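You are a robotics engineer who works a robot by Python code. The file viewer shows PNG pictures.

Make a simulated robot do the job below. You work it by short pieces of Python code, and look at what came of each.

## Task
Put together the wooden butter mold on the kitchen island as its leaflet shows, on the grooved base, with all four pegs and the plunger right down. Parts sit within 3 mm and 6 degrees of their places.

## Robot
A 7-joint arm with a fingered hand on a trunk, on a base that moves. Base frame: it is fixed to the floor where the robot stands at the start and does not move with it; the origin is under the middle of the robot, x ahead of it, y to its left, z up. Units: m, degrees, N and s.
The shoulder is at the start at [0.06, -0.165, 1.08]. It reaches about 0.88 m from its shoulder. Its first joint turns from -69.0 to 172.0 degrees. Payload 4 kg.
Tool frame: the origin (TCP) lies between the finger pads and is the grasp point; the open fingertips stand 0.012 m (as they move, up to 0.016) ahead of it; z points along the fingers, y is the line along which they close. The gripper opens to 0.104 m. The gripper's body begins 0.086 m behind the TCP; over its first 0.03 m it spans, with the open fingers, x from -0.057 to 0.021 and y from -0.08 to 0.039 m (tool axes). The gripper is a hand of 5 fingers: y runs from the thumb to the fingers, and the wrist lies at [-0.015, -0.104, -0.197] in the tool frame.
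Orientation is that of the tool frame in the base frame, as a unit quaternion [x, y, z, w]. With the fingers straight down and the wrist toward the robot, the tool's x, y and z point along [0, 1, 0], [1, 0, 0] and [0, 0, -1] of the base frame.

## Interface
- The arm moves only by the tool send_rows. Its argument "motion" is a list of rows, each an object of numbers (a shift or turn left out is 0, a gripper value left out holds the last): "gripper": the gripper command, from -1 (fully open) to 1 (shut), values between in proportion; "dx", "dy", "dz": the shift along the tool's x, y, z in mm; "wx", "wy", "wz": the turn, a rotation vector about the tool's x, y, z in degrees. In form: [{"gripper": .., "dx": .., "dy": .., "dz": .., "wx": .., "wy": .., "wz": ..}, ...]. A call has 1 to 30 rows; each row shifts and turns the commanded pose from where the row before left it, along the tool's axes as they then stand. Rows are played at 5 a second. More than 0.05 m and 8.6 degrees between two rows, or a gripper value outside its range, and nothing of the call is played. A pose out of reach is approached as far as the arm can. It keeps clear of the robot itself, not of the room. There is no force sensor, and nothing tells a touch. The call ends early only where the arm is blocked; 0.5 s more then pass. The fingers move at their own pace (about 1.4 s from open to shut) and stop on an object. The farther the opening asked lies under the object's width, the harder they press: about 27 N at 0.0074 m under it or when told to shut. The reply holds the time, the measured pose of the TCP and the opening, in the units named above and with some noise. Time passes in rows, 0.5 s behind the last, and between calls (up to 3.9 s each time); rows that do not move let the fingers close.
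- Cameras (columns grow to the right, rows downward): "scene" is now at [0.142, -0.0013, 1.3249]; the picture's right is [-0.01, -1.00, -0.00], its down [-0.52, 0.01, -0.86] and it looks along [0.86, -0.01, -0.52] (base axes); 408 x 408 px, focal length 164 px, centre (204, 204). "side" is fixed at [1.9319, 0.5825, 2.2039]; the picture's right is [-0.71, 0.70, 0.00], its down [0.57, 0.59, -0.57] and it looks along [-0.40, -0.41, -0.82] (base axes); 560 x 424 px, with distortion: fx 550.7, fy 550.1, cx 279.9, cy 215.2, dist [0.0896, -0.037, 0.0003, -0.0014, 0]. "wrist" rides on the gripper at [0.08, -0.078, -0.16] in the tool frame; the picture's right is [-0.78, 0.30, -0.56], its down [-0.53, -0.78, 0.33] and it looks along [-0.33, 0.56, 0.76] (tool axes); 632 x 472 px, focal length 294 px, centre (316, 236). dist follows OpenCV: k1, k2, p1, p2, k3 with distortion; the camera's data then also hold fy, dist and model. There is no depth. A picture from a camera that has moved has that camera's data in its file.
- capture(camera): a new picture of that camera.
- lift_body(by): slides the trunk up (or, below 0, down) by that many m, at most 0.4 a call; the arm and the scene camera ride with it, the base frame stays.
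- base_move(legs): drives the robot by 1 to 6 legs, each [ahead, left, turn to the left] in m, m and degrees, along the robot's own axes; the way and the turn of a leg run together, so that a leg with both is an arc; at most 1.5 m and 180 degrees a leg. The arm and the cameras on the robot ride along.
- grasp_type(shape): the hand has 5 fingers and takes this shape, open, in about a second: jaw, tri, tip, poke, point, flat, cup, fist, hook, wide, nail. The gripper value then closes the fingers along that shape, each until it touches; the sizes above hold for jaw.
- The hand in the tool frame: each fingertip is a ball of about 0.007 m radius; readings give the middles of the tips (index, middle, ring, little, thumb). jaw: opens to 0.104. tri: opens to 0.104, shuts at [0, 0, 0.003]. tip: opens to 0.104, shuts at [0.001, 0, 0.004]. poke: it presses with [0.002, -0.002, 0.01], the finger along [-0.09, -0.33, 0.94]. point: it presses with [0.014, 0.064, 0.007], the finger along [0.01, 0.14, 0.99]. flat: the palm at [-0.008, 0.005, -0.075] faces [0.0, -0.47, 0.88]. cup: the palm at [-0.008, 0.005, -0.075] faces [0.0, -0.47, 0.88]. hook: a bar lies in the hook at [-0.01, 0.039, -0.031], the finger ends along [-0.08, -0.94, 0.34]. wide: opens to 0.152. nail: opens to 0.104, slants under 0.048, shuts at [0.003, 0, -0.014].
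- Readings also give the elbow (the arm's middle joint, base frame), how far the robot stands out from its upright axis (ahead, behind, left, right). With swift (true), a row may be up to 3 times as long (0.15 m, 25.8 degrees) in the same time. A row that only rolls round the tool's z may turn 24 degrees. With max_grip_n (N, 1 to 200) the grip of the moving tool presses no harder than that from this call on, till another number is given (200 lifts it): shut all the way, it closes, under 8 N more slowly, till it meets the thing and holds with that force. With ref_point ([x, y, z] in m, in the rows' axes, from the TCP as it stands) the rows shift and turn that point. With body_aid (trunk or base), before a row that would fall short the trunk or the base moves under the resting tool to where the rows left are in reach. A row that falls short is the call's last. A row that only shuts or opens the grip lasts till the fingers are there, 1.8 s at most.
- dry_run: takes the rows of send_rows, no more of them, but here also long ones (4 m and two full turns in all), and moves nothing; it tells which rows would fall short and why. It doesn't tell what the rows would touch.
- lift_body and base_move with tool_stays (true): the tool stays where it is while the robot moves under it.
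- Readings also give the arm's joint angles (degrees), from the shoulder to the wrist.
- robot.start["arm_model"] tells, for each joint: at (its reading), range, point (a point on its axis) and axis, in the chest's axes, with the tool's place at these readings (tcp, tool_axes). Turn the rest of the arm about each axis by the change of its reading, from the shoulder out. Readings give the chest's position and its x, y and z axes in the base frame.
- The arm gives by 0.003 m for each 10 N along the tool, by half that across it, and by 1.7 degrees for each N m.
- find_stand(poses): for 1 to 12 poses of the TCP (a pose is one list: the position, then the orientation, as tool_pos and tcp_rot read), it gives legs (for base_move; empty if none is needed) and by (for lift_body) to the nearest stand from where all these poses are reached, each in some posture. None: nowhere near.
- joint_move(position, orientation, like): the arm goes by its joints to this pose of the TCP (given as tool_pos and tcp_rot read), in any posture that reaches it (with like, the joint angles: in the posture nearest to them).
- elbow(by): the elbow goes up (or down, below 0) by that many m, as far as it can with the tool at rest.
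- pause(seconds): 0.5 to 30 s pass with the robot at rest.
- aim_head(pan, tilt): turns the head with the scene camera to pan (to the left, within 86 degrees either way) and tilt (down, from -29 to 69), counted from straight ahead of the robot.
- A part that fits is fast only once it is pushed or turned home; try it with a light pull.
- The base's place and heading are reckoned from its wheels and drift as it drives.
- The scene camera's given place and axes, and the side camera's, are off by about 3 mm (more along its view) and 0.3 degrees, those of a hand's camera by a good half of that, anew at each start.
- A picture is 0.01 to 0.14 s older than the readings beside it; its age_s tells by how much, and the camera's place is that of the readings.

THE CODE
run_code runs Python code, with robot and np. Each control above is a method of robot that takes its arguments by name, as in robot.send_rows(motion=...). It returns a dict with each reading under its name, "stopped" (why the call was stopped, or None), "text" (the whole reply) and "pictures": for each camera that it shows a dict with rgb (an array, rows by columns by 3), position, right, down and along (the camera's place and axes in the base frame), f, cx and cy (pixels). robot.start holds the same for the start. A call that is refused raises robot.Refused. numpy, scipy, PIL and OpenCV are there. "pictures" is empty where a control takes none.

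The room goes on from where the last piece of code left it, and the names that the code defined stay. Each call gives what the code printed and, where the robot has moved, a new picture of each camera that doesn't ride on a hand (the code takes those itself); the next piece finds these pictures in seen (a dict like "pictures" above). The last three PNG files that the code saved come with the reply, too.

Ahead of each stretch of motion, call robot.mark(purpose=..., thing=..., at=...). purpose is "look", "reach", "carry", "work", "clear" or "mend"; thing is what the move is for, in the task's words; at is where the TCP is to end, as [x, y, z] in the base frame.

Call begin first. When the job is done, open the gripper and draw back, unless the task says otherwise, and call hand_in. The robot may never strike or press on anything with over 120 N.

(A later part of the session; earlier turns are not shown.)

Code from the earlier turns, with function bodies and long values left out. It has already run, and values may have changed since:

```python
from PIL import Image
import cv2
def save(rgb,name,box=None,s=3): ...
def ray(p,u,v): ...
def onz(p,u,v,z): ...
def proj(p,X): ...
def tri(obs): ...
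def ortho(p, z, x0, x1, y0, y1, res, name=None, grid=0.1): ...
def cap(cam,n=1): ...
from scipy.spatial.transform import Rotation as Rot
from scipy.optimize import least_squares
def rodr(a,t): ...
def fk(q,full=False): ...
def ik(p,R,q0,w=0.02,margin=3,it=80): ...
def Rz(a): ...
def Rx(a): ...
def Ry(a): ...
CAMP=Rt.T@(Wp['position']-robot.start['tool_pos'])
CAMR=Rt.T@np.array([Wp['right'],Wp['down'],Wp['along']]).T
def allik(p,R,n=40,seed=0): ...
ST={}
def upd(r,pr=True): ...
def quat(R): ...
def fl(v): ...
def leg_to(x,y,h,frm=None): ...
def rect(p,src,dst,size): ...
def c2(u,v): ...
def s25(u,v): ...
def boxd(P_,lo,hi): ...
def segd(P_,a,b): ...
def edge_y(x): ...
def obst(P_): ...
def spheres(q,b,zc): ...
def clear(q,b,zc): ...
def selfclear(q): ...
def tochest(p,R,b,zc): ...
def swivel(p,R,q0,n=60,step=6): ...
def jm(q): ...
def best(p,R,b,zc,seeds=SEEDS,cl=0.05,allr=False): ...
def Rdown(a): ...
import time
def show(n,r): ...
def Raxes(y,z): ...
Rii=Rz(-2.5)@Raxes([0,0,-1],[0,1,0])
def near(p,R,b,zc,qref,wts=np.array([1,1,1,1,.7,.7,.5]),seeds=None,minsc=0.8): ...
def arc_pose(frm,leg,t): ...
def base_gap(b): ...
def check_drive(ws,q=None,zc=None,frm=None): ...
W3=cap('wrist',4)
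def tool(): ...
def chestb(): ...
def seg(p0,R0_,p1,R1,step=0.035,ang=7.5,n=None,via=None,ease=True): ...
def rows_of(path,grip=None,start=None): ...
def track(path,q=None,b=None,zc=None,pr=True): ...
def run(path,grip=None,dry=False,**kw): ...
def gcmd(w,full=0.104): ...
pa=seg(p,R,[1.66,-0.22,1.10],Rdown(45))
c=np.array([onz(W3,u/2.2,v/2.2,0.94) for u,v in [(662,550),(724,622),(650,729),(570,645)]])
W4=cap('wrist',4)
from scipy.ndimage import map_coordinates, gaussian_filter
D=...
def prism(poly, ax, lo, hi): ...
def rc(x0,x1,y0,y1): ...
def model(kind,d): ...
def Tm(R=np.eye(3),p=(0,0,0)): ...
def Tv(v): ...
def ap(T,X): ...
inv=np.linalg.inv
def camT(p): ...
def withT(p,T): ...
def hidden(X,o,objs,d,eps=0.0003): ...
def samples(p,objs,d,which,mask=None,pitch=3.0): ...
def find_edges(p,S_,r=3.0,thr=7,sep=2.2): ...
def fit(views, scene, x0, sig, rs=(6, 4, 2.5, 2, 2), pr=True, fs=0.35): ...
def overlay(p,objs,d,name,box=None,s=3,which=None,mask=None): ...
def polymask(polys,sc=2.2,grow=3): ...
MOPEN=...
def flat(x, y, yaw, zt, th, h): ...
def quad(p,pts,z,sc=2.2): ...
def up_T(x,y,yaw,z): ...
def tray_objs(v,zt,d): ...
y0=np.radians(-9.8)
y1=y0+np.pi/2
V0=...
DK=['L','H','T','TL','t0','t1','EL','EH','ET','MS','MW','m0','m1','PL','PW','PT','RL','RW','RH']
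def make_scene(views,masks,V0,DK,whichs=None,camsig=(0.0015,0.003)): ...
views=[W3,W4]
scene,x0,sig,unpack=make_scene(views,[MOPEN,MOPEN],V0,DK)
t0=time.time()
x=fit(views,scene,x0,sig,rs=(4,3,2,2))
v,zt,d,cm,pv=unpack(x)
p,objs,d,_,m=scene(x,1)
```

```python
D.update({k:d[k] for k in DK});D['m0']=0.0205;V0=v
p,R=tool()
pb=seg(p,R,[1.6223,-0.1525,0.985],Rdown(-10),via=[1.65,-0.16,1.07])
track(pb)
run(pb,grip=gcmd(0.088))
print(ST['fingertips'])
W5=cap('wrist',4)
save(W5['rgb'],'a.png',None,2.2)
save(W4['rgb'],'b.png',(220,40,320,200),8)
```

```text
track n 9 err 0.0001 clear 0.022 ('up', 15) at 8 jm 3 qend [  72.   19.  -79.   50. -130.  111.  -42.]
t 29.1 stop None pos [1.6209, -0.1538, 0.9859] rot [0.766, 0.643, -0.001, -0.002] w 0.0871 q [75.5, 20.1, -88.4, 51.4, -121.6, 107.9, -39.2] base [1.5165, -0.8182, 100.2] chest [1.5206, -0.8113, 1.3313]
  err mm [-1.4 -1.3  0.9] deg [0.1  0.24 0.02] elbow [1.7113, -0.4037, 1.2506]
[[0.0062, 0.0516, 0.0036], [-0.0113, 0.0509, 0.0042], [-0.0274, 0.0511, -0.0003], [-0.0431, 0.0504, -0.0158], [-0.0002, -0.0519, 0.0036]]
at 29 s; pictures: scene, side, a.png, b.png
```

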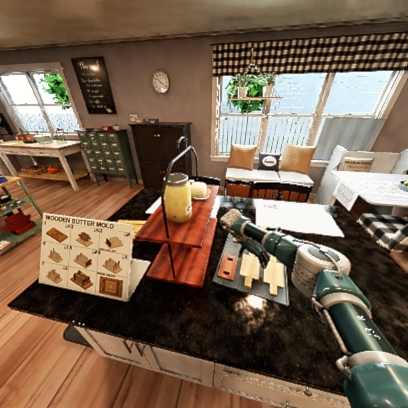

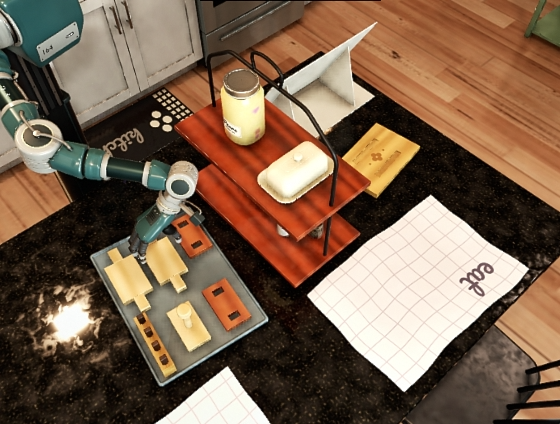

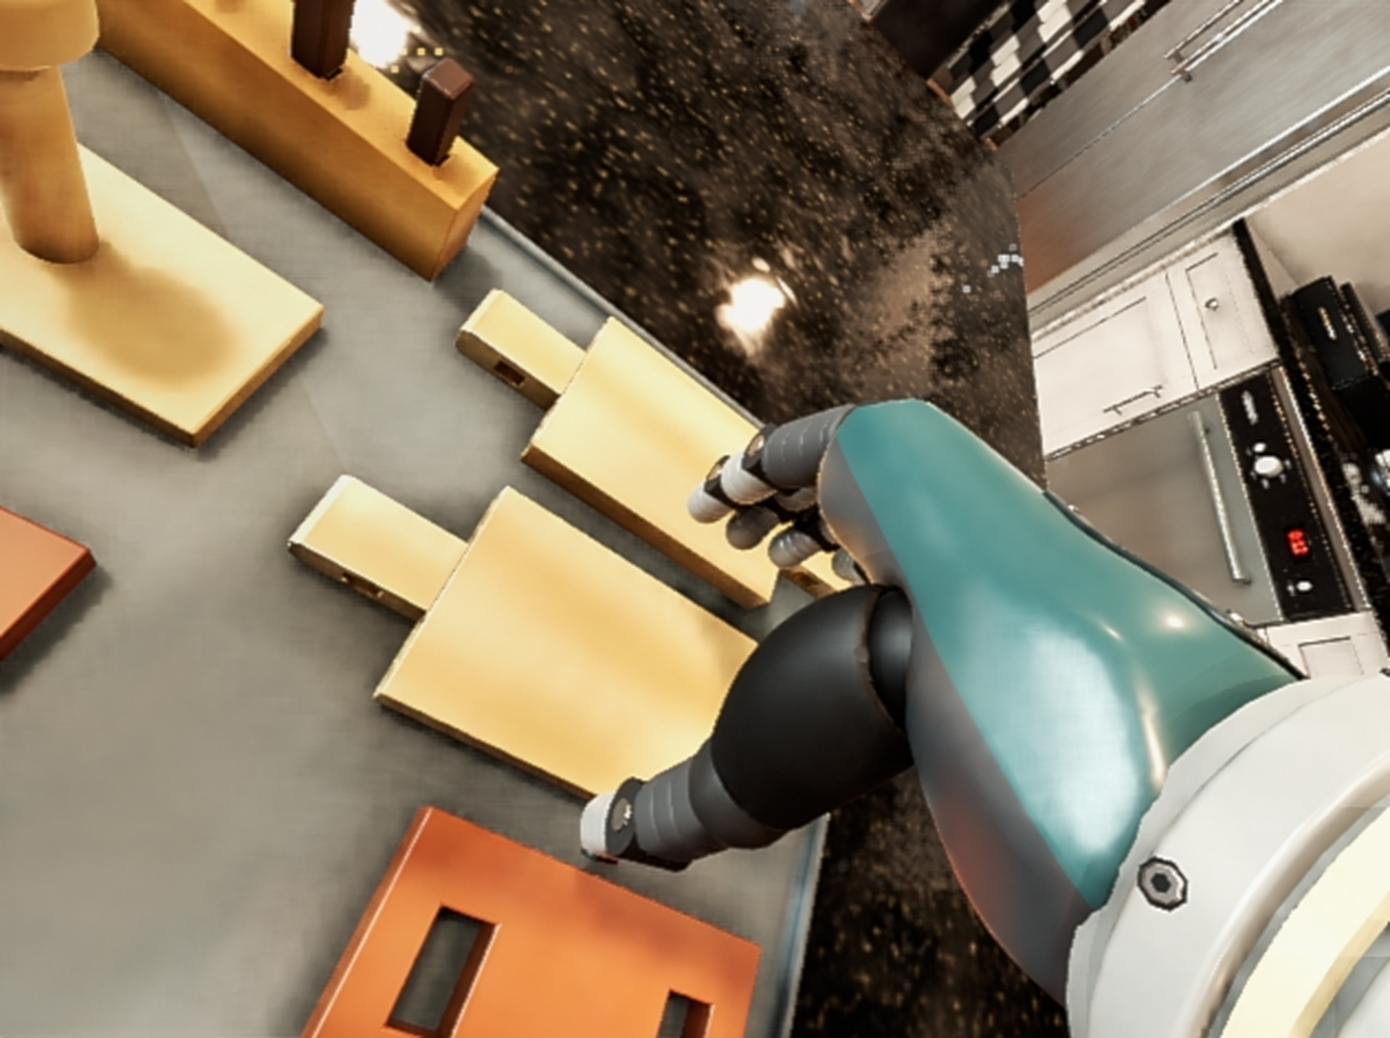

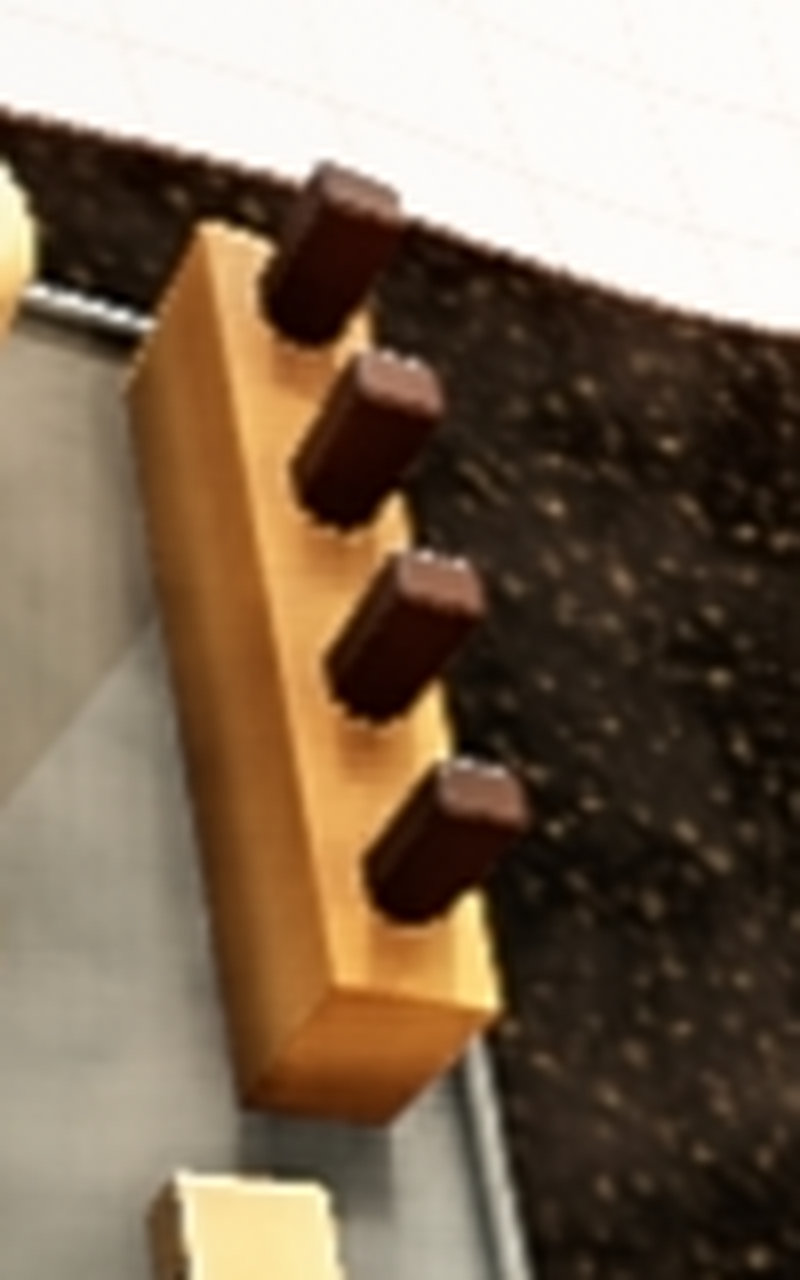

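```python
M88=polymask([[(683,500),(750,435),(870,398),(925,398),(1390,690),(1390,1038),(1060,1038),(915,770),(790,840),(690,875),(600,870),(575,830),(590,790),(690,755),(720,680),(790,600),(780,570),(725,550)]])
D.update(h0=0.016,h1=0.026,hw=0.008)
DK2=DK+['h0','h1','hw']
views=[W3,W4,W5]
scene,x0,sig,unpack=make_scene(views,[MOPEN,MOPEN,M88],V0,DK2)
x=fit(views,scene,x0,sig,rs=(5,3,2,2))
v,zt,d,cm,pv=unpack(x);print(v,zt,{k:float(round(d[k]*1000,1)) for k in DK2},cm,pv);print(fit.sd[18],fit.sd[19+len(DK2):25+len(DK2)])
p,objs,d,_,m=scene(x,2);im=overlay(p,objs,d,None,(0,0,400,472),3,mask=m)
pt,Rt=tool()
for f in ST['fingertips']:
    X=pt+Rt@f;u=proj(p,X)[0]*3;rr=0.007*p['f']/((X-p['position'])@p['along'])*3;cv2.circle(im,(int(u[0]),int(u[1])),int(rr),(0,255,0),1)
Image.fromarray(im).save('a.png')
save(W5['rgb'],'b.png',(120,10,300,290),5)
```

```text
fit [((0, 'S1'), 73, 0.19), ((0, 'S2'), 13, 0.08), ((0, 'E1'), 109, 0.13), ((0, 'E2'), 37, 0.14), ((0, 'PL'), 20, 0.12), ((1, 'S1'), 120, 0.12), ((1, 'S2'), 162, 0.12), ((1, 'E1'), 246, 0.13), ((1, 'E2'), 209, 0.11), ((1, 'PL'), 56, 0.1), ((1, 'RK'), 115, 0.1), ((2, 'S1'), 173, 0.08), ((2, 'S2'), 175, 0.04), ((2, 'E1'), 216, 0.15), ((2, 'E2'), 57, 0.22), ((2, 'PL'), 136, 0.06), ((2, 'RK'), 167, 0.07)]
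{'S1': array([ 1.6224, -0.1514, -0.175 ]), 'S2': array([ 1.7214, -0.1689, -0.1756]), 'E1': array([ 1.522 , -0.1668, -0.1752]), 'E2': array([ 1.5851,  0.0615, -0.1728]), 'PL': array([1.6911, 0.0408, 1.3966]), 'RK': array([1.7789, 0.0287, 1.3951])} 0.9200614850961516 {'L': 121.0, 'H': 80.3, 'T': 14.9, 'TL': 43.8, 't0': 26.9, 't1': 53.4, 'EL': 128.5, 'EH': 69.1, 'ET': 13.1, 'MS': 80.4, 'MW': 17.8, 'm0': 18.5, 'm1': 48.3, 'PL': 118.6, 'PW': 58.0, 'PT': 10.9, 'RL': 157.8, 'RW': 31.0, 'RH': 41.7, 'h0': 16.0, 'h1': 26.0, 'hw': 7.0} [-0.0003 -0.0008 -0.0003  0.0016 -0.0015  0.0013] [[-0.0001  0.0001  0.0001  0.     -0.0001 -0.0002]
 [ 0.     -0.0001 -0.0006  0.0009 -0.0002  0.0001]
 [ 0.      0.      0.0001 -0.0005  0.0001  0.0001]]
0.0018016552022867918 [0.0011 0.0008 0.0013 0.0019 0.0015 0.0027]
at 29 s; pictures: a.png, b.png
```

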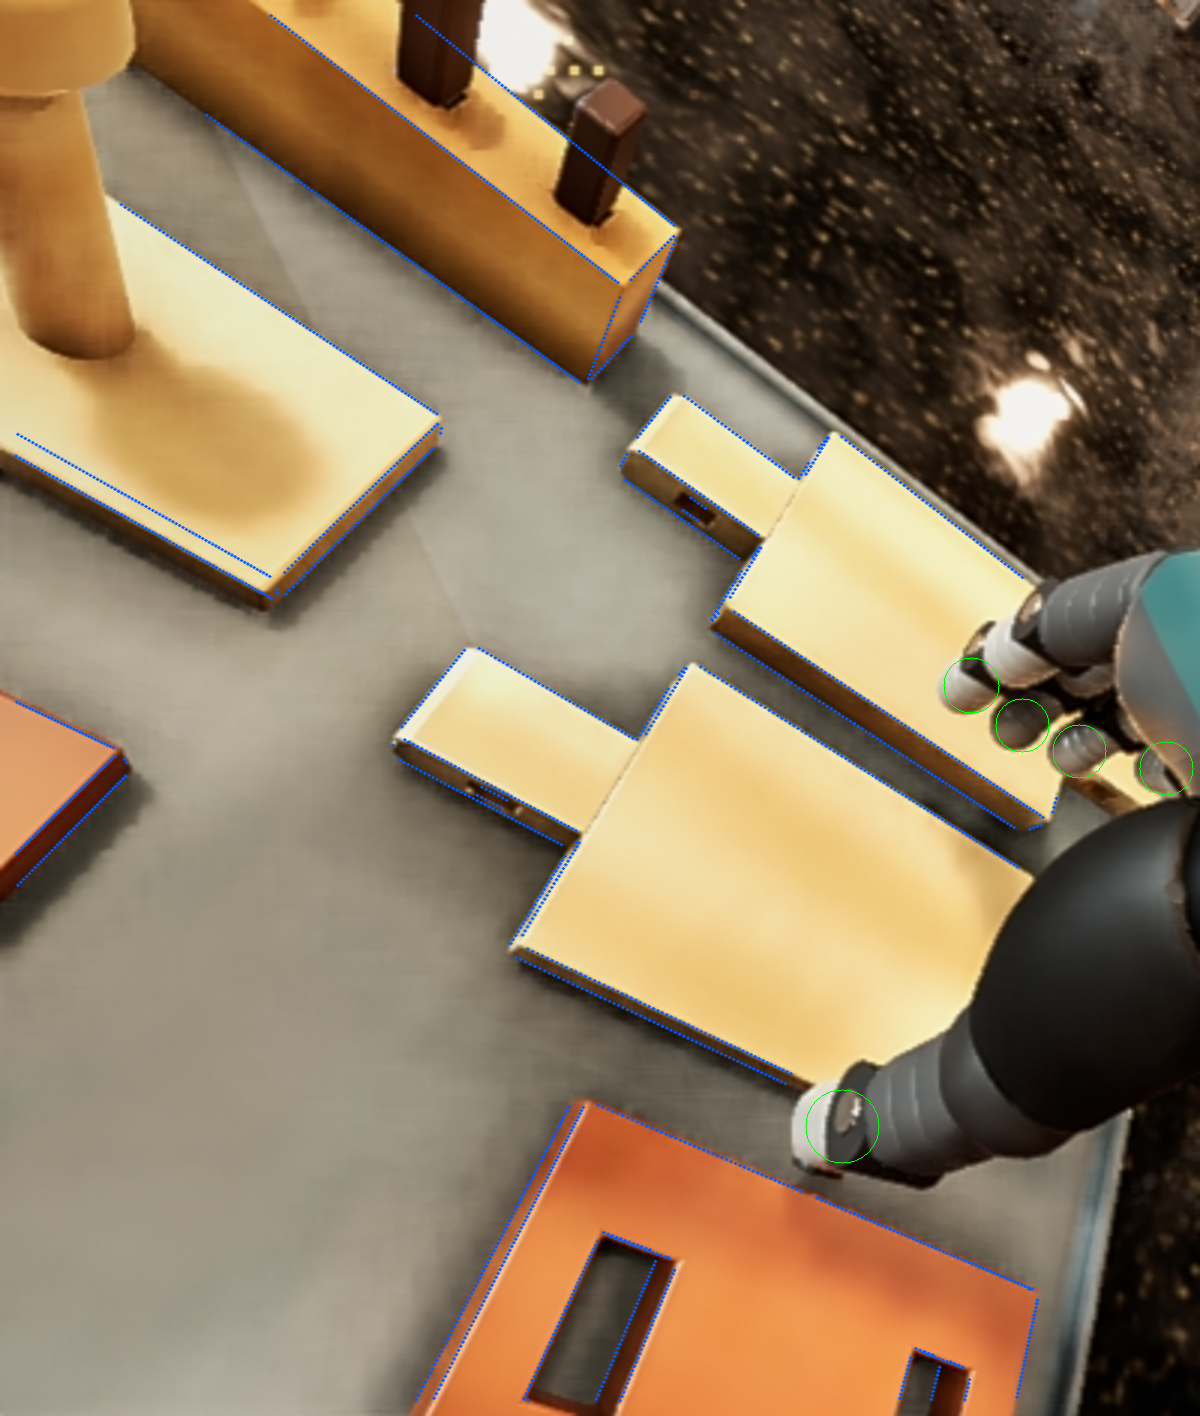

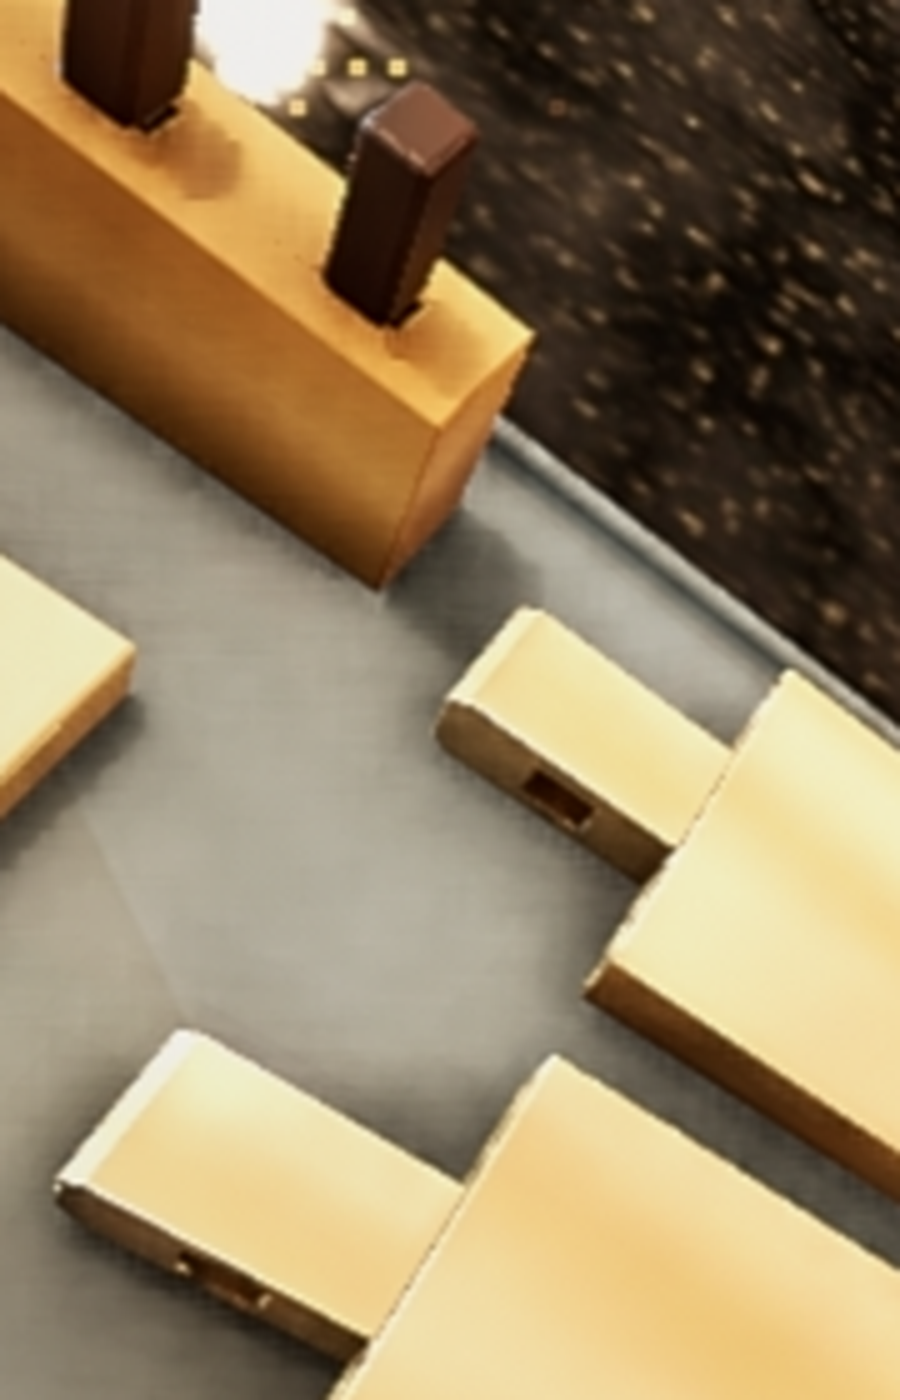

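```python
CM=cm.copy();V0=v;D.update({k:d[k] for k in DK2});D.update(h0=0.0145,h1=0.027,PW=0.0605)
p,R=tool()
g=np.array([1.6224,-0.1514,0.9328])+Rdown(-10)@[0.002,-0.0005,0]
run(seg(p,R,g,Rdown(-10),step=0.018))
r=upd(robot.send_rows(motion=[{'gripper':gcmd(0.072)},{}],max_grip_n=20));print(ST['fingertips'])
W6=cap('wrist',2)
robot.mark(purpose='carry',thing='first side board',at=[2.05,-0.51,0.93])
p,R=tool()
run(seg(p,R,p+[0,0,0.05],R,step=0.018));print(ST['fingertips'])
W7=cap('wrist',3)
save(W6['rgb'],'a.png',None,2);save(W7['rgb'],'b.png',None,2)
```

```text
t 31.0 stop None pos [1.6226, -0.1491, 0.9329] rot [0.766, 0.643, 0.003, 0.002] w 0.0872 q [71.7, 15.5, -90.3, 41.3, -123.1, 101.3, -41.4] base [1.5165, -0.8182, 100.2] chest [1.5202, -0.8113, 1.3313]
  err mm [0.3 0.2 0.1] deg [ 0.05 -0.41  0.02] elbow [1.6849, -0.4049, 1.2265]
t 32.5 stop None pos [1.6243, -0.1488, 0.9328] rot [0.766, 0.643, 0.003, 0.002] w 0.0772 q [71.6, 15.6, -90.3, 41.5, -123.1, 101.3, -41.3] base [1.5166, -0.8182, 100.2] chest [1.5205, -0.8118, 1.3313]
[[0.006, 0.0449, 0.0045], [-0.0098, 0.0454, 0.0036], [-0.0271, 0.0447, 0.0], [-0.0422, 0.0429, -0.0124], [0.0013, -0.0435, 0.0042]]
t 34.0 stop None pos [1.6238, -0.1499, 0.9825] rot [0.766, 0.643, 0.003, 0.002] w 0.0756 q [75.6, 19.4, -89.4, 49.5, -121.4, 107.0, -39.8] base [1.5165, -0.8182, 100.2] chest [1.5205, -0.811, 1.3313]
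  err mm [-0.5 -1.1 -0.3] deg [0. 0. 0.] elbow [1.7066, -0.3991, 1.2499]
[[0.006, 0.0449, 0.0045], [-0.011, 0.0447, 0.0041], [-0.0264, 0.0447, -0.0003], [-0.0422, 0.0429, -0.0124], [0.0003, -0.0452, 0.0038]]
at 34 s; pictures: scene, side, a.png, b.png
```

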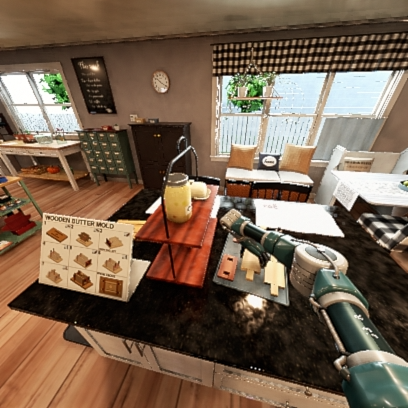

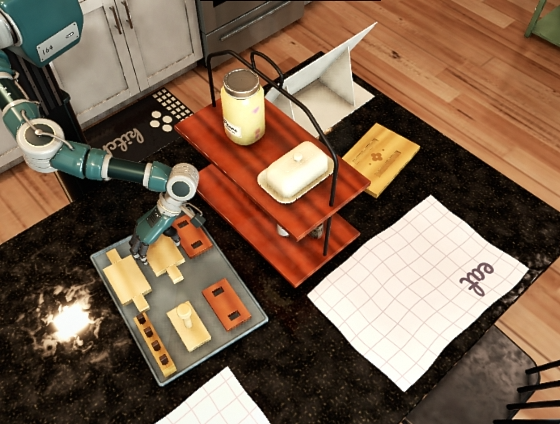

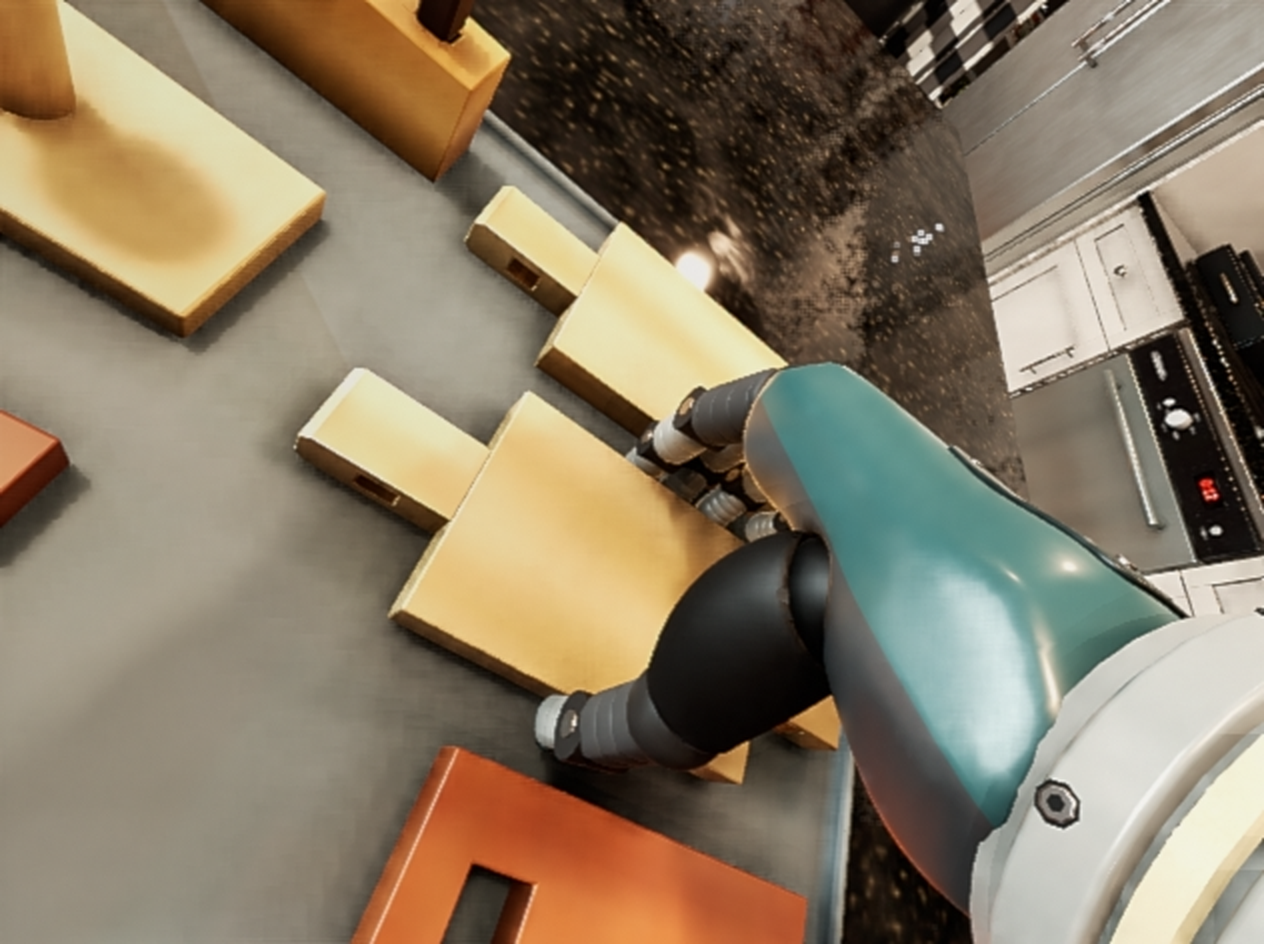

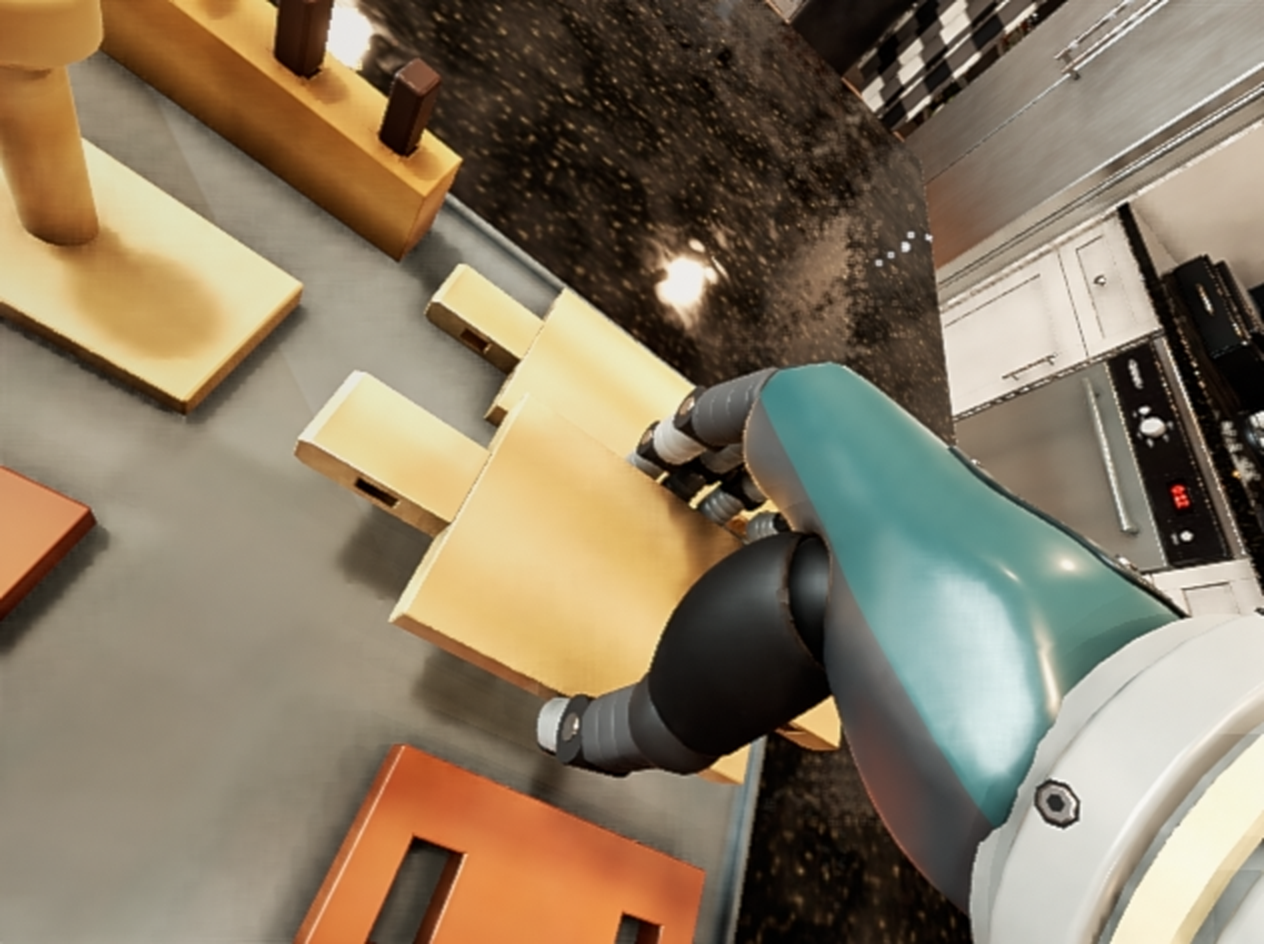

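```python
def cw(p): return withT(p,camT(p)@Tv(CM))
def toolT(p):  # tool pose that belongs to a wrist picture
    return camT(p)@inv(Tm(CAMR_,CAMP))
CAMR_=Rot.from_matrix(CAMR).as_matrix()
for u,v_ in [(925,180),(940,300),(952,430),(895,135),(845,85)]: print(onz(cw(W7),u/2,v_/2,0.918))
for u,v_ in [(8,303),(200,351),(330,386),(400,404)]: print(onz(seen['scene'],u,v_,0.918))
def fit_obj(p,kind,T0,mask=None,others={},sig=[0.003]*3+[0.03]*3,rs=(6,4,2.5,2),pr=True):
    def scene(x,i):
        o=dict(others);o['o']=(kind,T0@Tv(x));return p,o,D,['o'],mask
    x=fit([p],scene,np.zeros(6),sig,rs=rs,pr=pr);return T0@Tv(x)
def showT(n,T): print(n,'p',np.round(T[:3,3]*1000,1),'axes x',np.round(T[:3,0],3),'y',np.round(T[:3,1],3),'z',np.round(T[:3,2],3))
TS1=flat(*V0['S1'],zt,D['T'],D['H'])
G0=inv(toolT(W6))@TS1;showT('expected',G0)
T=fit_obj(cw(W7),'side',toolT(W7)@G0,M88);G=inv(toolT(W7))@T;showT('in hand',G)
p,R=tool();xr=2.03;ye=edge_y(xr)+0.01
pc=seg(p,R,[xr,ye+0.012,0.975],Rdown(267.5),via=[1.78,-0.36,1.06],step=0.04)
qs=track(pc);print(np.round(qs[::3]));run(pc,dry=True)
b,zc=chestb()
show('ii',near([xr,ye-0.02,0.926],Rii,b,zc,qs[-1]))
show('ii back',near([xr,ye-0.06,0.926],Rii,b,zc,qs[-1]))
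```

```text
[ 2.2702 -0.5094  0.918 ]
[ 2.0608 -0.5029  0.918 ]
[ 1.891  -0.4906  0.918 ]
[ 2.3059 -0.4554  0.918 ]
[ 2.3053 -0.3649  0.918 ]
[ 0.6876 -0.4606  0.918 ]
[ 1.4512 -0.48    0.918 ]
[ 1.8154 -0.4945  0.918 ]
[ 1.9772 -0.4993  0.918 ]
expected p [ -1.1 -42.4   6. ] axes x [1.    0.001 0.002] y [ 0.002  0.006 -1.   ] z [-0.001  1.     0.006]
fit [((0, 'o'), 235, 0.15)]
in hand p [ -2.2 -40.9   4.5] axes x [ 1.     0.    -0.009] y [-0.009  0.014 -1.   ] z [0.    1.    0.014]
track n 16 err 0.0 clear 0.033 ('up', 15) at 0 jm 3 qend [  75.   95. -105.   88.  -85.   97.    4.]
[[  75.   23.  -88.   55. -120.  110.  -36.]
 [  81.   40.  -98.   78. -101.  112.  -12.]
 [  83.   57. -100.   93.  -93.  112.    3.]
 [  81.   74. -100.  100.  -90.  109.   10.]
 [  78.   88. -101.   98.  -88.  104.    9.]
 [  75.   95. -105.   88.  -85.   97.    4.]]
every row is in reach
fingertips at the last pose, as now bent (base frame): [[2.033, -0.547, 0.97], [2.016, -0.546, 0.97], [2.0, -0.546, 0.974], [1.985, -0.543, 0.987], [2.031, -0.457, 0.971]]
ii (0.4, [42, 99, -138, 101, -81, -59, -5], 0.02, ('counter', 21))
ii back (0.88, [-48, 4, 63, 101, -86, 51, -70], 0.06, ('counter', 21))
at 34 s; pictures: scene, side
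```

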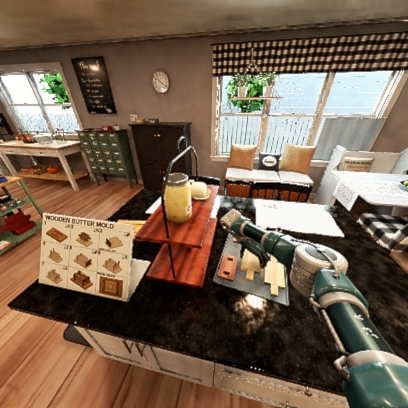

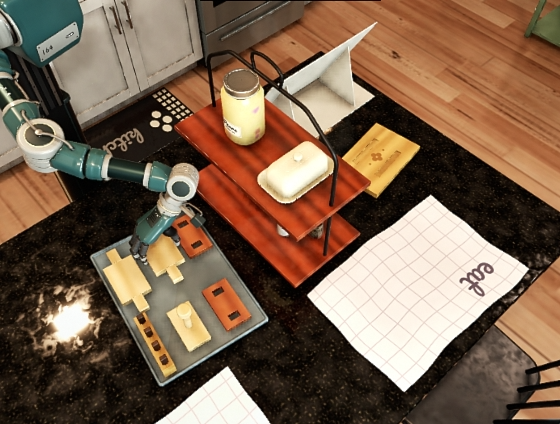

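```python
for xr in (1.98,2.03,2.08,2.13):
    ye=-0.501-0.04*(xr-2.03)
    for dy in (-0.02,-0.06):
        res=best([xr,ye+dy,0.926],Rii,b,zc,[[30,100,-130,100,-81,-59,-5]],allr=True)
        print(xr,dy,[np.round(r_[1]).astype(int).tolist() for r_ in sorted(res,key=lambda r_:r_[1][0])[::4]] if res else None)
    show('lay',near([xr,ye+0.012,0.93],Rdown(267.5),b,zc,qs[-1],minsc=0.1))
```

```text
1.98 -0.02 [[-63, 98, -41, 110, -67, -71, -11], [-33, 96, -67, 110, -70, -67, -13], [-4, 95, -94, 110, -71, -64, -14], [26, 96, -121, 110, -73, -61, -15]]
1.98 -0.06 [[-57, 95, -51, 109, -71, -75, -12], [-27, 94, -78, 109, -73, -72, -12], [2, 94, -106, 109, -74, -70, -13], [31, 95, -133, 109, -76, -68, -14]]
lay (0.41, [73, 88, -109, 90, -82, 90, 11], 0.02, ('counter', 21))
2.03 -0.02 [[-57, 98, -49, 101, -72, -70, -2], [-27, 96, -75, 101, -75, -66, -3], [3, 96, -101, 101, -77, -63, -4], [32, 98, -128, 101, -79, -59, -5]]
2.03 -0.06 [[-58, 96, -52, 101, -74, -75, -2], [-29, 94, -79, 101, -76, -72, -3], [1, 94, -106, 101, -78, -70, -3], [30, 96, -133, 101, -80, -67, -4]]
lay (0.41, [72, 89, -109, 81, -82, 90, 3], 0.02, ('counter', 21))
2.08 -0.02 [[-58, 97, -50, 92, -76, -69, 8], [-28, 95, -76, 92, -79, -66, 7], [2, 95, -102, 92, -81, -63, 6], [31, 97, -128, 92, -84, -59, 6]]
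2.08 -0.06 [[-59, 95, -53, 92, -77, -74, 7], [-29, 94, -80, 92, -79, -72, 7], [0, 94, -108, 92, -81, -70, 6], [29, 95, -134, 92, -83, -67, 6]]
lay (0.4, [71, 88, -110, 71, -81, 90, -7], 0.02, ('counter', 21))
2.13 -0.02 [[-58, 94, -50, 81, -81, -68, 17], [-28, 93, -77, 81, -83, -66, 17], [1, 93, -104, 81, -85, -64, 16], [30, 94, -131, 81, -88, -62, 16]]
2.13 -0.06 [[-59, 92, -54, 81, -81, -73, 16], [-30, 91, -81, 81, -83, -72, 16], [-1, 92, -109, 81, -83, -71, 16], [28, 92, -137, 81, -85, -70, 16]]
lay (0.4, [70, 85, -112, 59, -79, 89, -17], 0.02, ('counter', 21))
at 34 s; pictures: none, as the robot has not moved
```

```python
p,R=tool();xr=2.05;ye=-0.502
pc=seg(p,R,[xr,ye+0.012,0.962],Rdown(267.8),via=[1.76,-0.37,1.03],step=0.04)
run(pc)
W8=cap('wrist',4);print(ST['fingertips'])
save(W8['rgb'],'a.png',None,2.2)
```

```text
t 38.3 stop None pos [2.0492, -0.4896, 0.9604] rot [1.0, -0.019, 0.002, 0.002] w 0.0749 q [78.8, 91.9, -109.7, 81.5, -84.6, 96.6, 0.6] base [1.5165, -0.8182, 100.2] chest [1.5251, -0.8152, 1.3295]
  err mm [-0.8  0.4 -1.6] deg [-0.23 -0.22  0.02] elbow [2.0051, -0.6645, 1.322]
[[0.006, 0.0449, 0.0045], [-0.011, 0.0447, 0.0041], [-0.0264, 0.0447, -0.0003], [-0.0422, 0.0429, -0.0124], [0.0003, -0.0452, 0.0038]]
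at 38 s; pictures: scene, side, a.png
```

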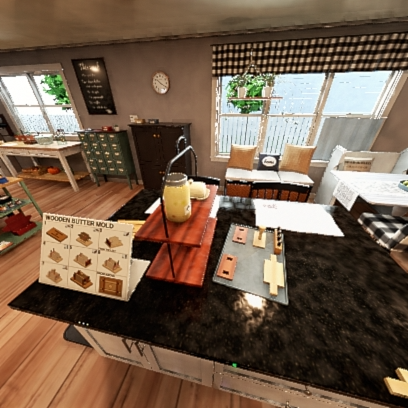

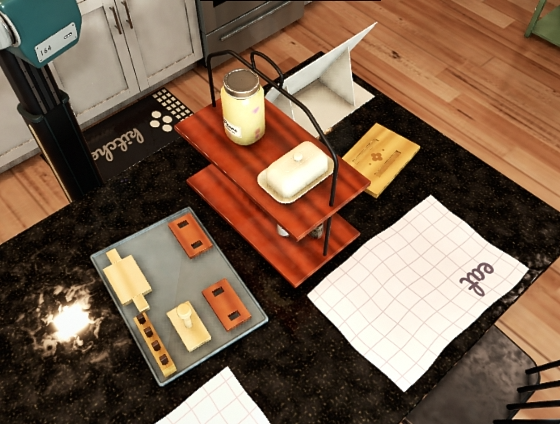

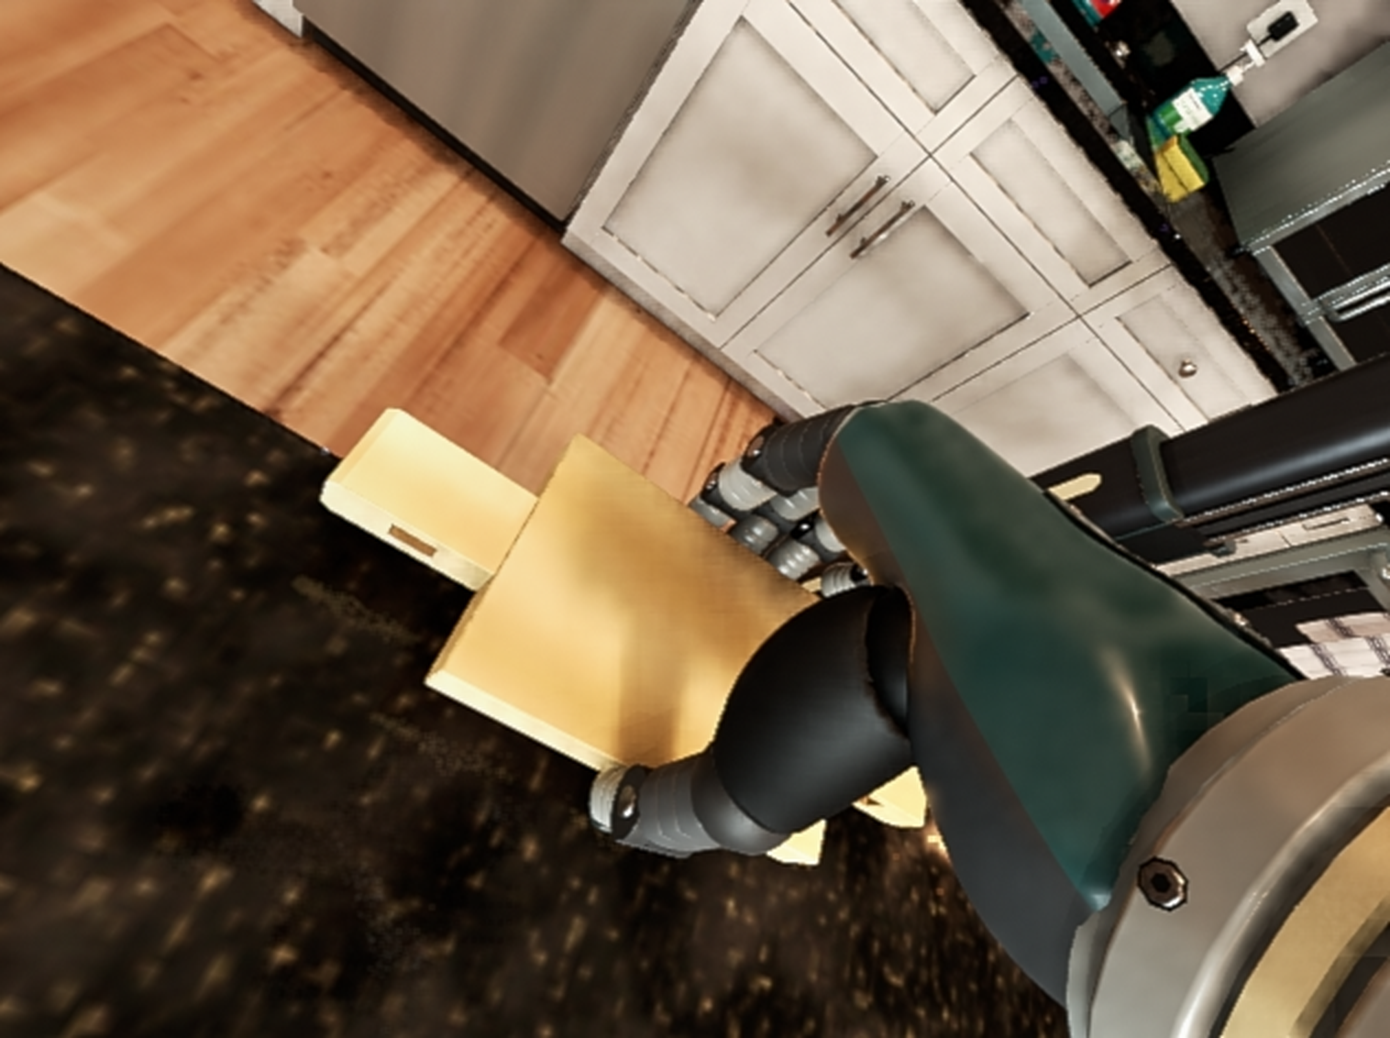

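```python
def ncc_z(pa,pb,box,zs,res=0.0007):
    out=[]
    for z in zs:
        a,b_=[ortho(q,z,*box,res,grid=0).astype(float).mean(2) for q in(pa,pb)]
        a=gaussian_filter(a,1)-gaussian_filter(a,5);b_=gaussian_filter(b_,1)-gaussian_filter(b_,5)
        a=np.clip(a,-15,15);b_=np.clip(b_,-15,15)
        out.append((a*b_).sum()/np.sqrt((a*a).sum()*(b_*b_).sum()))
    i=int(np.argmax(out));return round(zs[i],4),round(out[i],2)
zs=np.arange(0.908,0.928,0.0005)
print(ncc_z(cw(W4),cw(W5),(1.83,1.92,-0.15,-0.03),zs),ncc_z(cw(W4),cw(W7),(1.83,1.92,-0.15,-0.03),zs),ncc_z(cw(W3),cw(W4),(1.52,1.62,-0.35,-0.3),zs))
def line_fit(p,a,b_,r=5,n=40):
    a=np.array(a,float);b_=np.array(b_,float);tg=(b_-a)/np.linalg.norm(b_-a)
    S_=[('l',0,t,None,a+(b_-a)*t,tg) for t in np.linspace(0.03,0.97,n)]
    U=np.array([e[3] for e in find_edges(p,S_,r)]);nn=np.array([-tg[1],tg[0]]);s=(U-a)@tg;o=(U-a)@nn
    c=least_squares(lambda c:c[0]+c[1]*s-o,[np.median(o),0],loss='soft_l1',f_scale=0.3).x;L=np.linalg.norm(b_-a)
    return a+nn*c[0],b_+nn*(c[0]+c[1]*L)
a,b_=line_fit(W8,np.array([10,268])/2.2,np.array([325,451])/2.2)
for z in (0.916,0.918,0.92):
    A_,B_=onz(cw(W8),*a,z),onz(cw(W8),*b_,z);sl=(A_[1]-B_[1])/(A_[0]-B_[0]);print(z,A_,B_,np.degrees(np.arctan(sl)),B_[1]+sl*(2.05-B_[0]))
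M76=polymask([[(683,500),(750,435),(870,398),(925,398),(1390,690),(1390,1038),(1060,1038),(915,770),(790,840),(690,860),(600,840),(585,800),(600,765),(700,750),(720,680),(790,600),(780,570),(725,550)]])
T=fit_obj(cw(W8),'side',toolT(W8)@G,M76);G=inv(toolT(W8))@T;showT('in hand',G);showT('world',T);print(ap(T,[[0,-0.0075,0],[0,-0.0075,0.08],[0.06,-0.0075,0.04],[-0.06,-0.0075,0.04]]))
```

```text
(np.float64(0.9135), np.float64(0.33)) (np.float64(0.9145), np.float64(0.18)) (np.float64(0.914), np.float64(0.46))
0.916 [ 2.2472 -0.5124  0.916 ] [ 2.1625 -0.5103  0.916 ] -1.3796442619126374 -0.5076316802602141
0.918 [ 2.2461 -0.5114  0.918 ] [ 2.1622 -0.5094  0.918 ] -1.3796442619125984 -0.5067179055795448
0.92 [ 2.245  -0.5105  0.92  ] [ 2.1619 -0.5085  0.92  ] -1.3796442619127192 -0.505804130898875
fit [((0, 'o'), 233, 0.26)]
in hand p [ -1.6 -41.3   3. ] axes x [ 1.     0.004 -0.004] y [-0.004  0.057 -0.998] z [-0.004  0.998  0.057]
world p [2048.2 -450.2  958.8] axes x [ 0.999 -0.042  0.005] y [-0.007 -0.054  0.999] z [-0.042 -0.998 -0.054]
[[ 2.0482 -0.4498  0.9513]
 [ 2.0449 -0.5296  0.947 ]
 [ 2.1065 -0.4923  0.9494]
 [ 1.9866 -0.4872  0.9488]]
at 38 s; pictures: none, as the robot has not moved
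```

```python
ZC=0.914
p,R=tool()
run(seg(p,R,p+[0,-0.005,-0.0335],R,step=0.012))
W9=cap('wrist',2)
T=fit_obj(cw(W9),'side',toolT(W9)@G,M76);showT('world',T);print(ap(T,[[0,-0.0075,0],[0,-0.0075,0.08],[0.06,-0.0075,0.04],[-0.06,-0.0075,0.04]]))
a,b_=line_fit(W9,np.array([10,200])/2.2,np.array([300,380])/2.2,r=25)
print(a,b_)
save(W9['rgb'],'a.png',None,2.2)
```

```text
t 39.4 stop None pos [2.0486, -0.4949, 0.9264] rot [1.0, -0.019, 0.002, 0.003] w 0.0749 q [74.9, 89.1, -112.4, 79.1, -82.5, 90.4, 0.0] base [1.5165, -0.8182, 100.2] chest [1.5251, -0.8151, 1.3295]
  err mm [-0.6 -0.3 -0.5] deg [-0.11  0.   -0.  ] elbow [1.9985, -0.6472, 1.3153]
fit [((0, 'o'), 234, 0.12)]
world p [2047.5 -455.2  922.4] axes x [ 0.999 -0.043  0.008] y [-0.009 -0.019  1.   ] z [-0.042 -0.999 -0.019]
[[ 2.0475 -0.455   0.9149]
 [ 2.0442 -0.5349  0.9134]
 [ 2.1058 -0.4975  0.9147]
 [ 1.9859 -0.4924  0.9137]]
[ 0.6149 97.2416] [133.8507 176.7759]
at 39 s; pictures: scene, side, a.png
```

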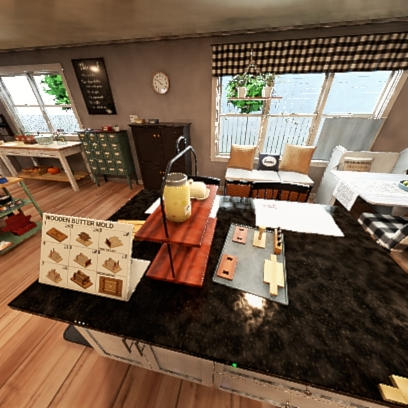

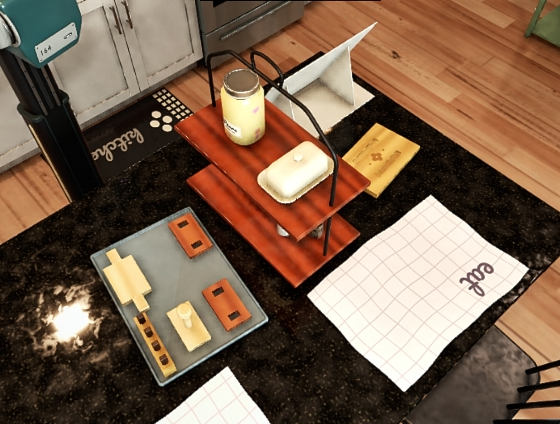

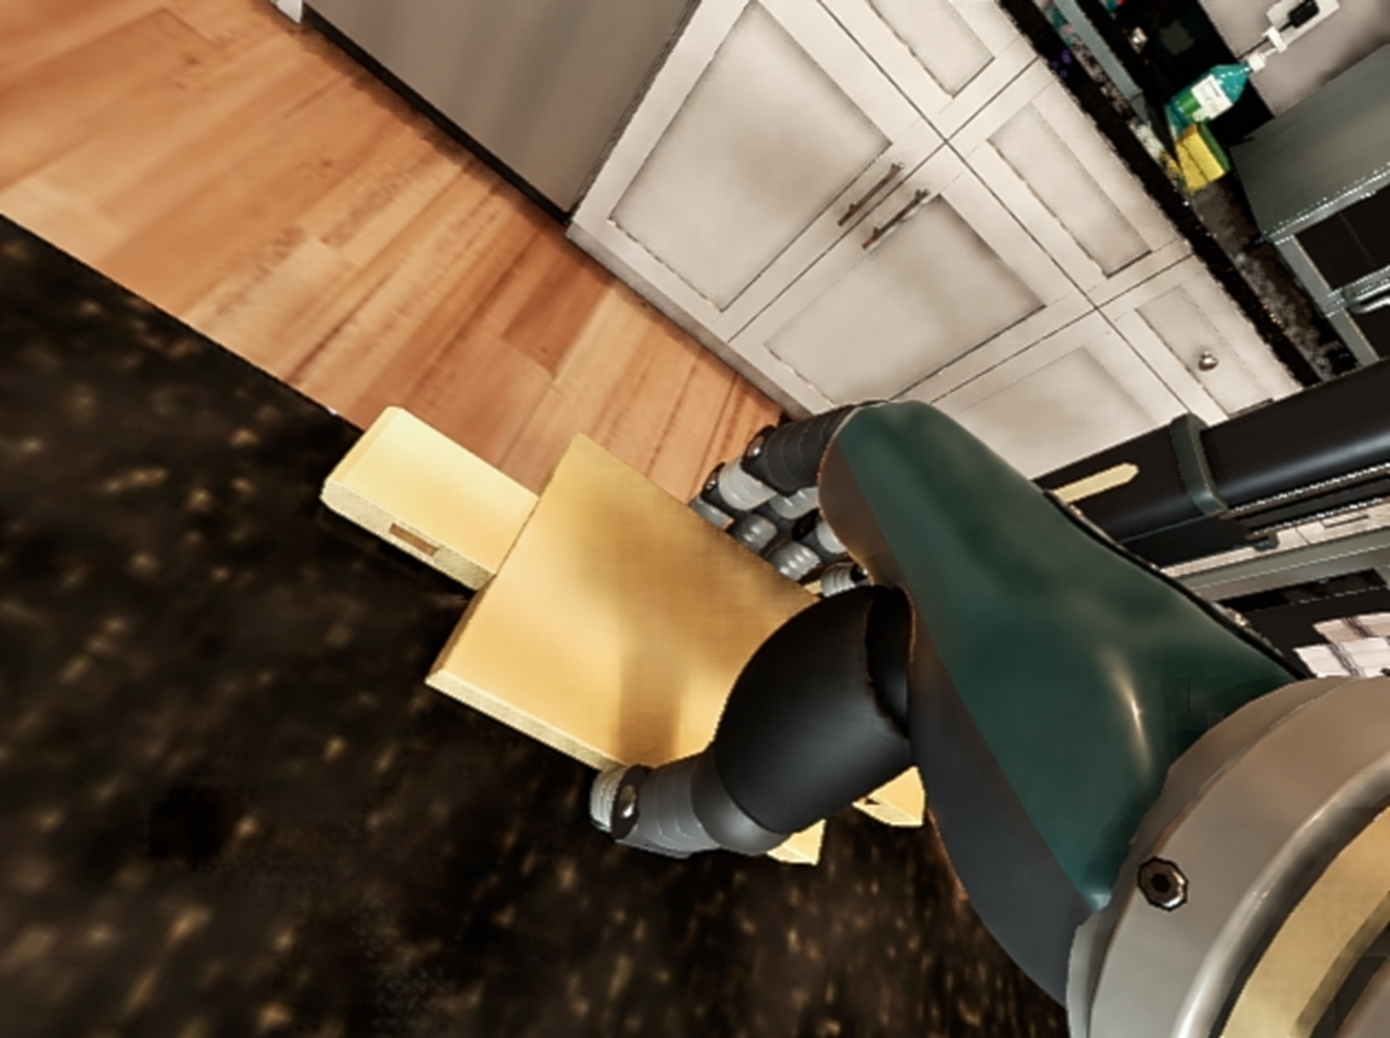

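```python
a,b_=line_fit(W9,np.array([10,220])/2.2,np.array([325,406])/2.2)
for z in (0.912,0.914,0.916):
    A_,B_=onz(cw(W9),*a,z),onz(cw(W9),*b_,z);sl=(A_[1]-B_[1])/(A_[0]-B_[0]);print(z,A_,B_,np.degrees(np.arctan(sl)),B_[1]+sl*(2.05-B_[0]))
TB=T.copy()
def swing_path(TB,Hh,th,back=0.028):
    # from the laying pose to the level pose in front of the overhanging edge
    up=TB[:3,2].copy();up[2]=0;up/=np.linalg.norm(up)
    top=ap(TB,[0,0,Hh]);top[2]=ZC+th/2
    Rg=Raxes([0,0,-1],-up);p,R=tool()
    p1=p+[0,0,0.026]+up*0.003
    pre=top+up*back+Rg[:,0]*0.002
    path=seg(p,R,p1,R,n=2,ease=False)+seg(p1,R,pre,Rg,via=top+up*0.02+[0,0,0.045],ang=8)
    return path,top,Rg
path,top,Rg=swing_path(TB,D['H'],D['T'])
def tipclear(path,T,kind,w):
    out=[]
    for p,R in path:
        tips=np.array([[0.006,w/2+0.007,0.004],[-0.011,w/2+0.007,0.004],[-0.028,w/2+0.007,0],[0,-w/2-0.008,0.003],[0,-0.03,-0.05]])@R.T+p
        X=ap(inv(T),tips);out.append(min(boxd(X,lo,hi).min() for lo,hi in model(kind,D)[1])-0.008)
    return np.round(np.array(out)*1000).astype(int)
print(top,tipclear(path,TB,'side',0.096))
qs=track(path);print(np.round(qs[::2]));run(path,dry=True);
```

```text
0.912 [ 2.2367 -0.5135  0.912 ] [ 2.1637 -0.5117  0.912 ] -1.4538489592650417 -0.5087862820345803
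0.914 [ 2.2355 -0.5125  0.914 ] [ 2.1633 -0.5106  0.914 ] -1.4538489592651191 -0.5077475944267972
0.916 [ 2.2343 -0.5114  0.916 ] [ 2.163  -0.5096  0.916 ] -1.4538489592651007 -0.5067089068190144
[ 2.0441 -0.5354  0.9215] [ 8 15 17 23 27 31 34 36 36 37 38 39 41 43 45]
track n 15 err 0.0119 clear 0.031 ('counter', 21) at 0 jm 3 qend [  99.  144. -144.   99.   -3.   17. -121.]
[[  76.   90. -112.   80.  -83.   92.    0.]
 [  77.   95. -110.   86.  -85.   91.    2.]
 [  79.  108. -110.   99.  -91.   78.    3.]
 [  80.  120. -114.  108.  -96.   61.    1.]
 [  84.  130. -121.  112. -100.   44.   -4.]
 [  90.  139. -129.  111.  -97.   28.  -17.]
 [  95.  144. -138.  106.  -58.   13.  -63.]
 [  99.  144. -144.   99.   -3.   17. -121.]]
every row is in reach
fingertips at the last pose, as now bent (base frame): [[2.051, -0.56, 0.877], [2.034, -0.559, 0.876], [2.017, -0.562, 0.877], [2.002, -0.575, 0.879], [2.045, -0.561, 0.967]]
at 39 s; pictures: scene, side
```

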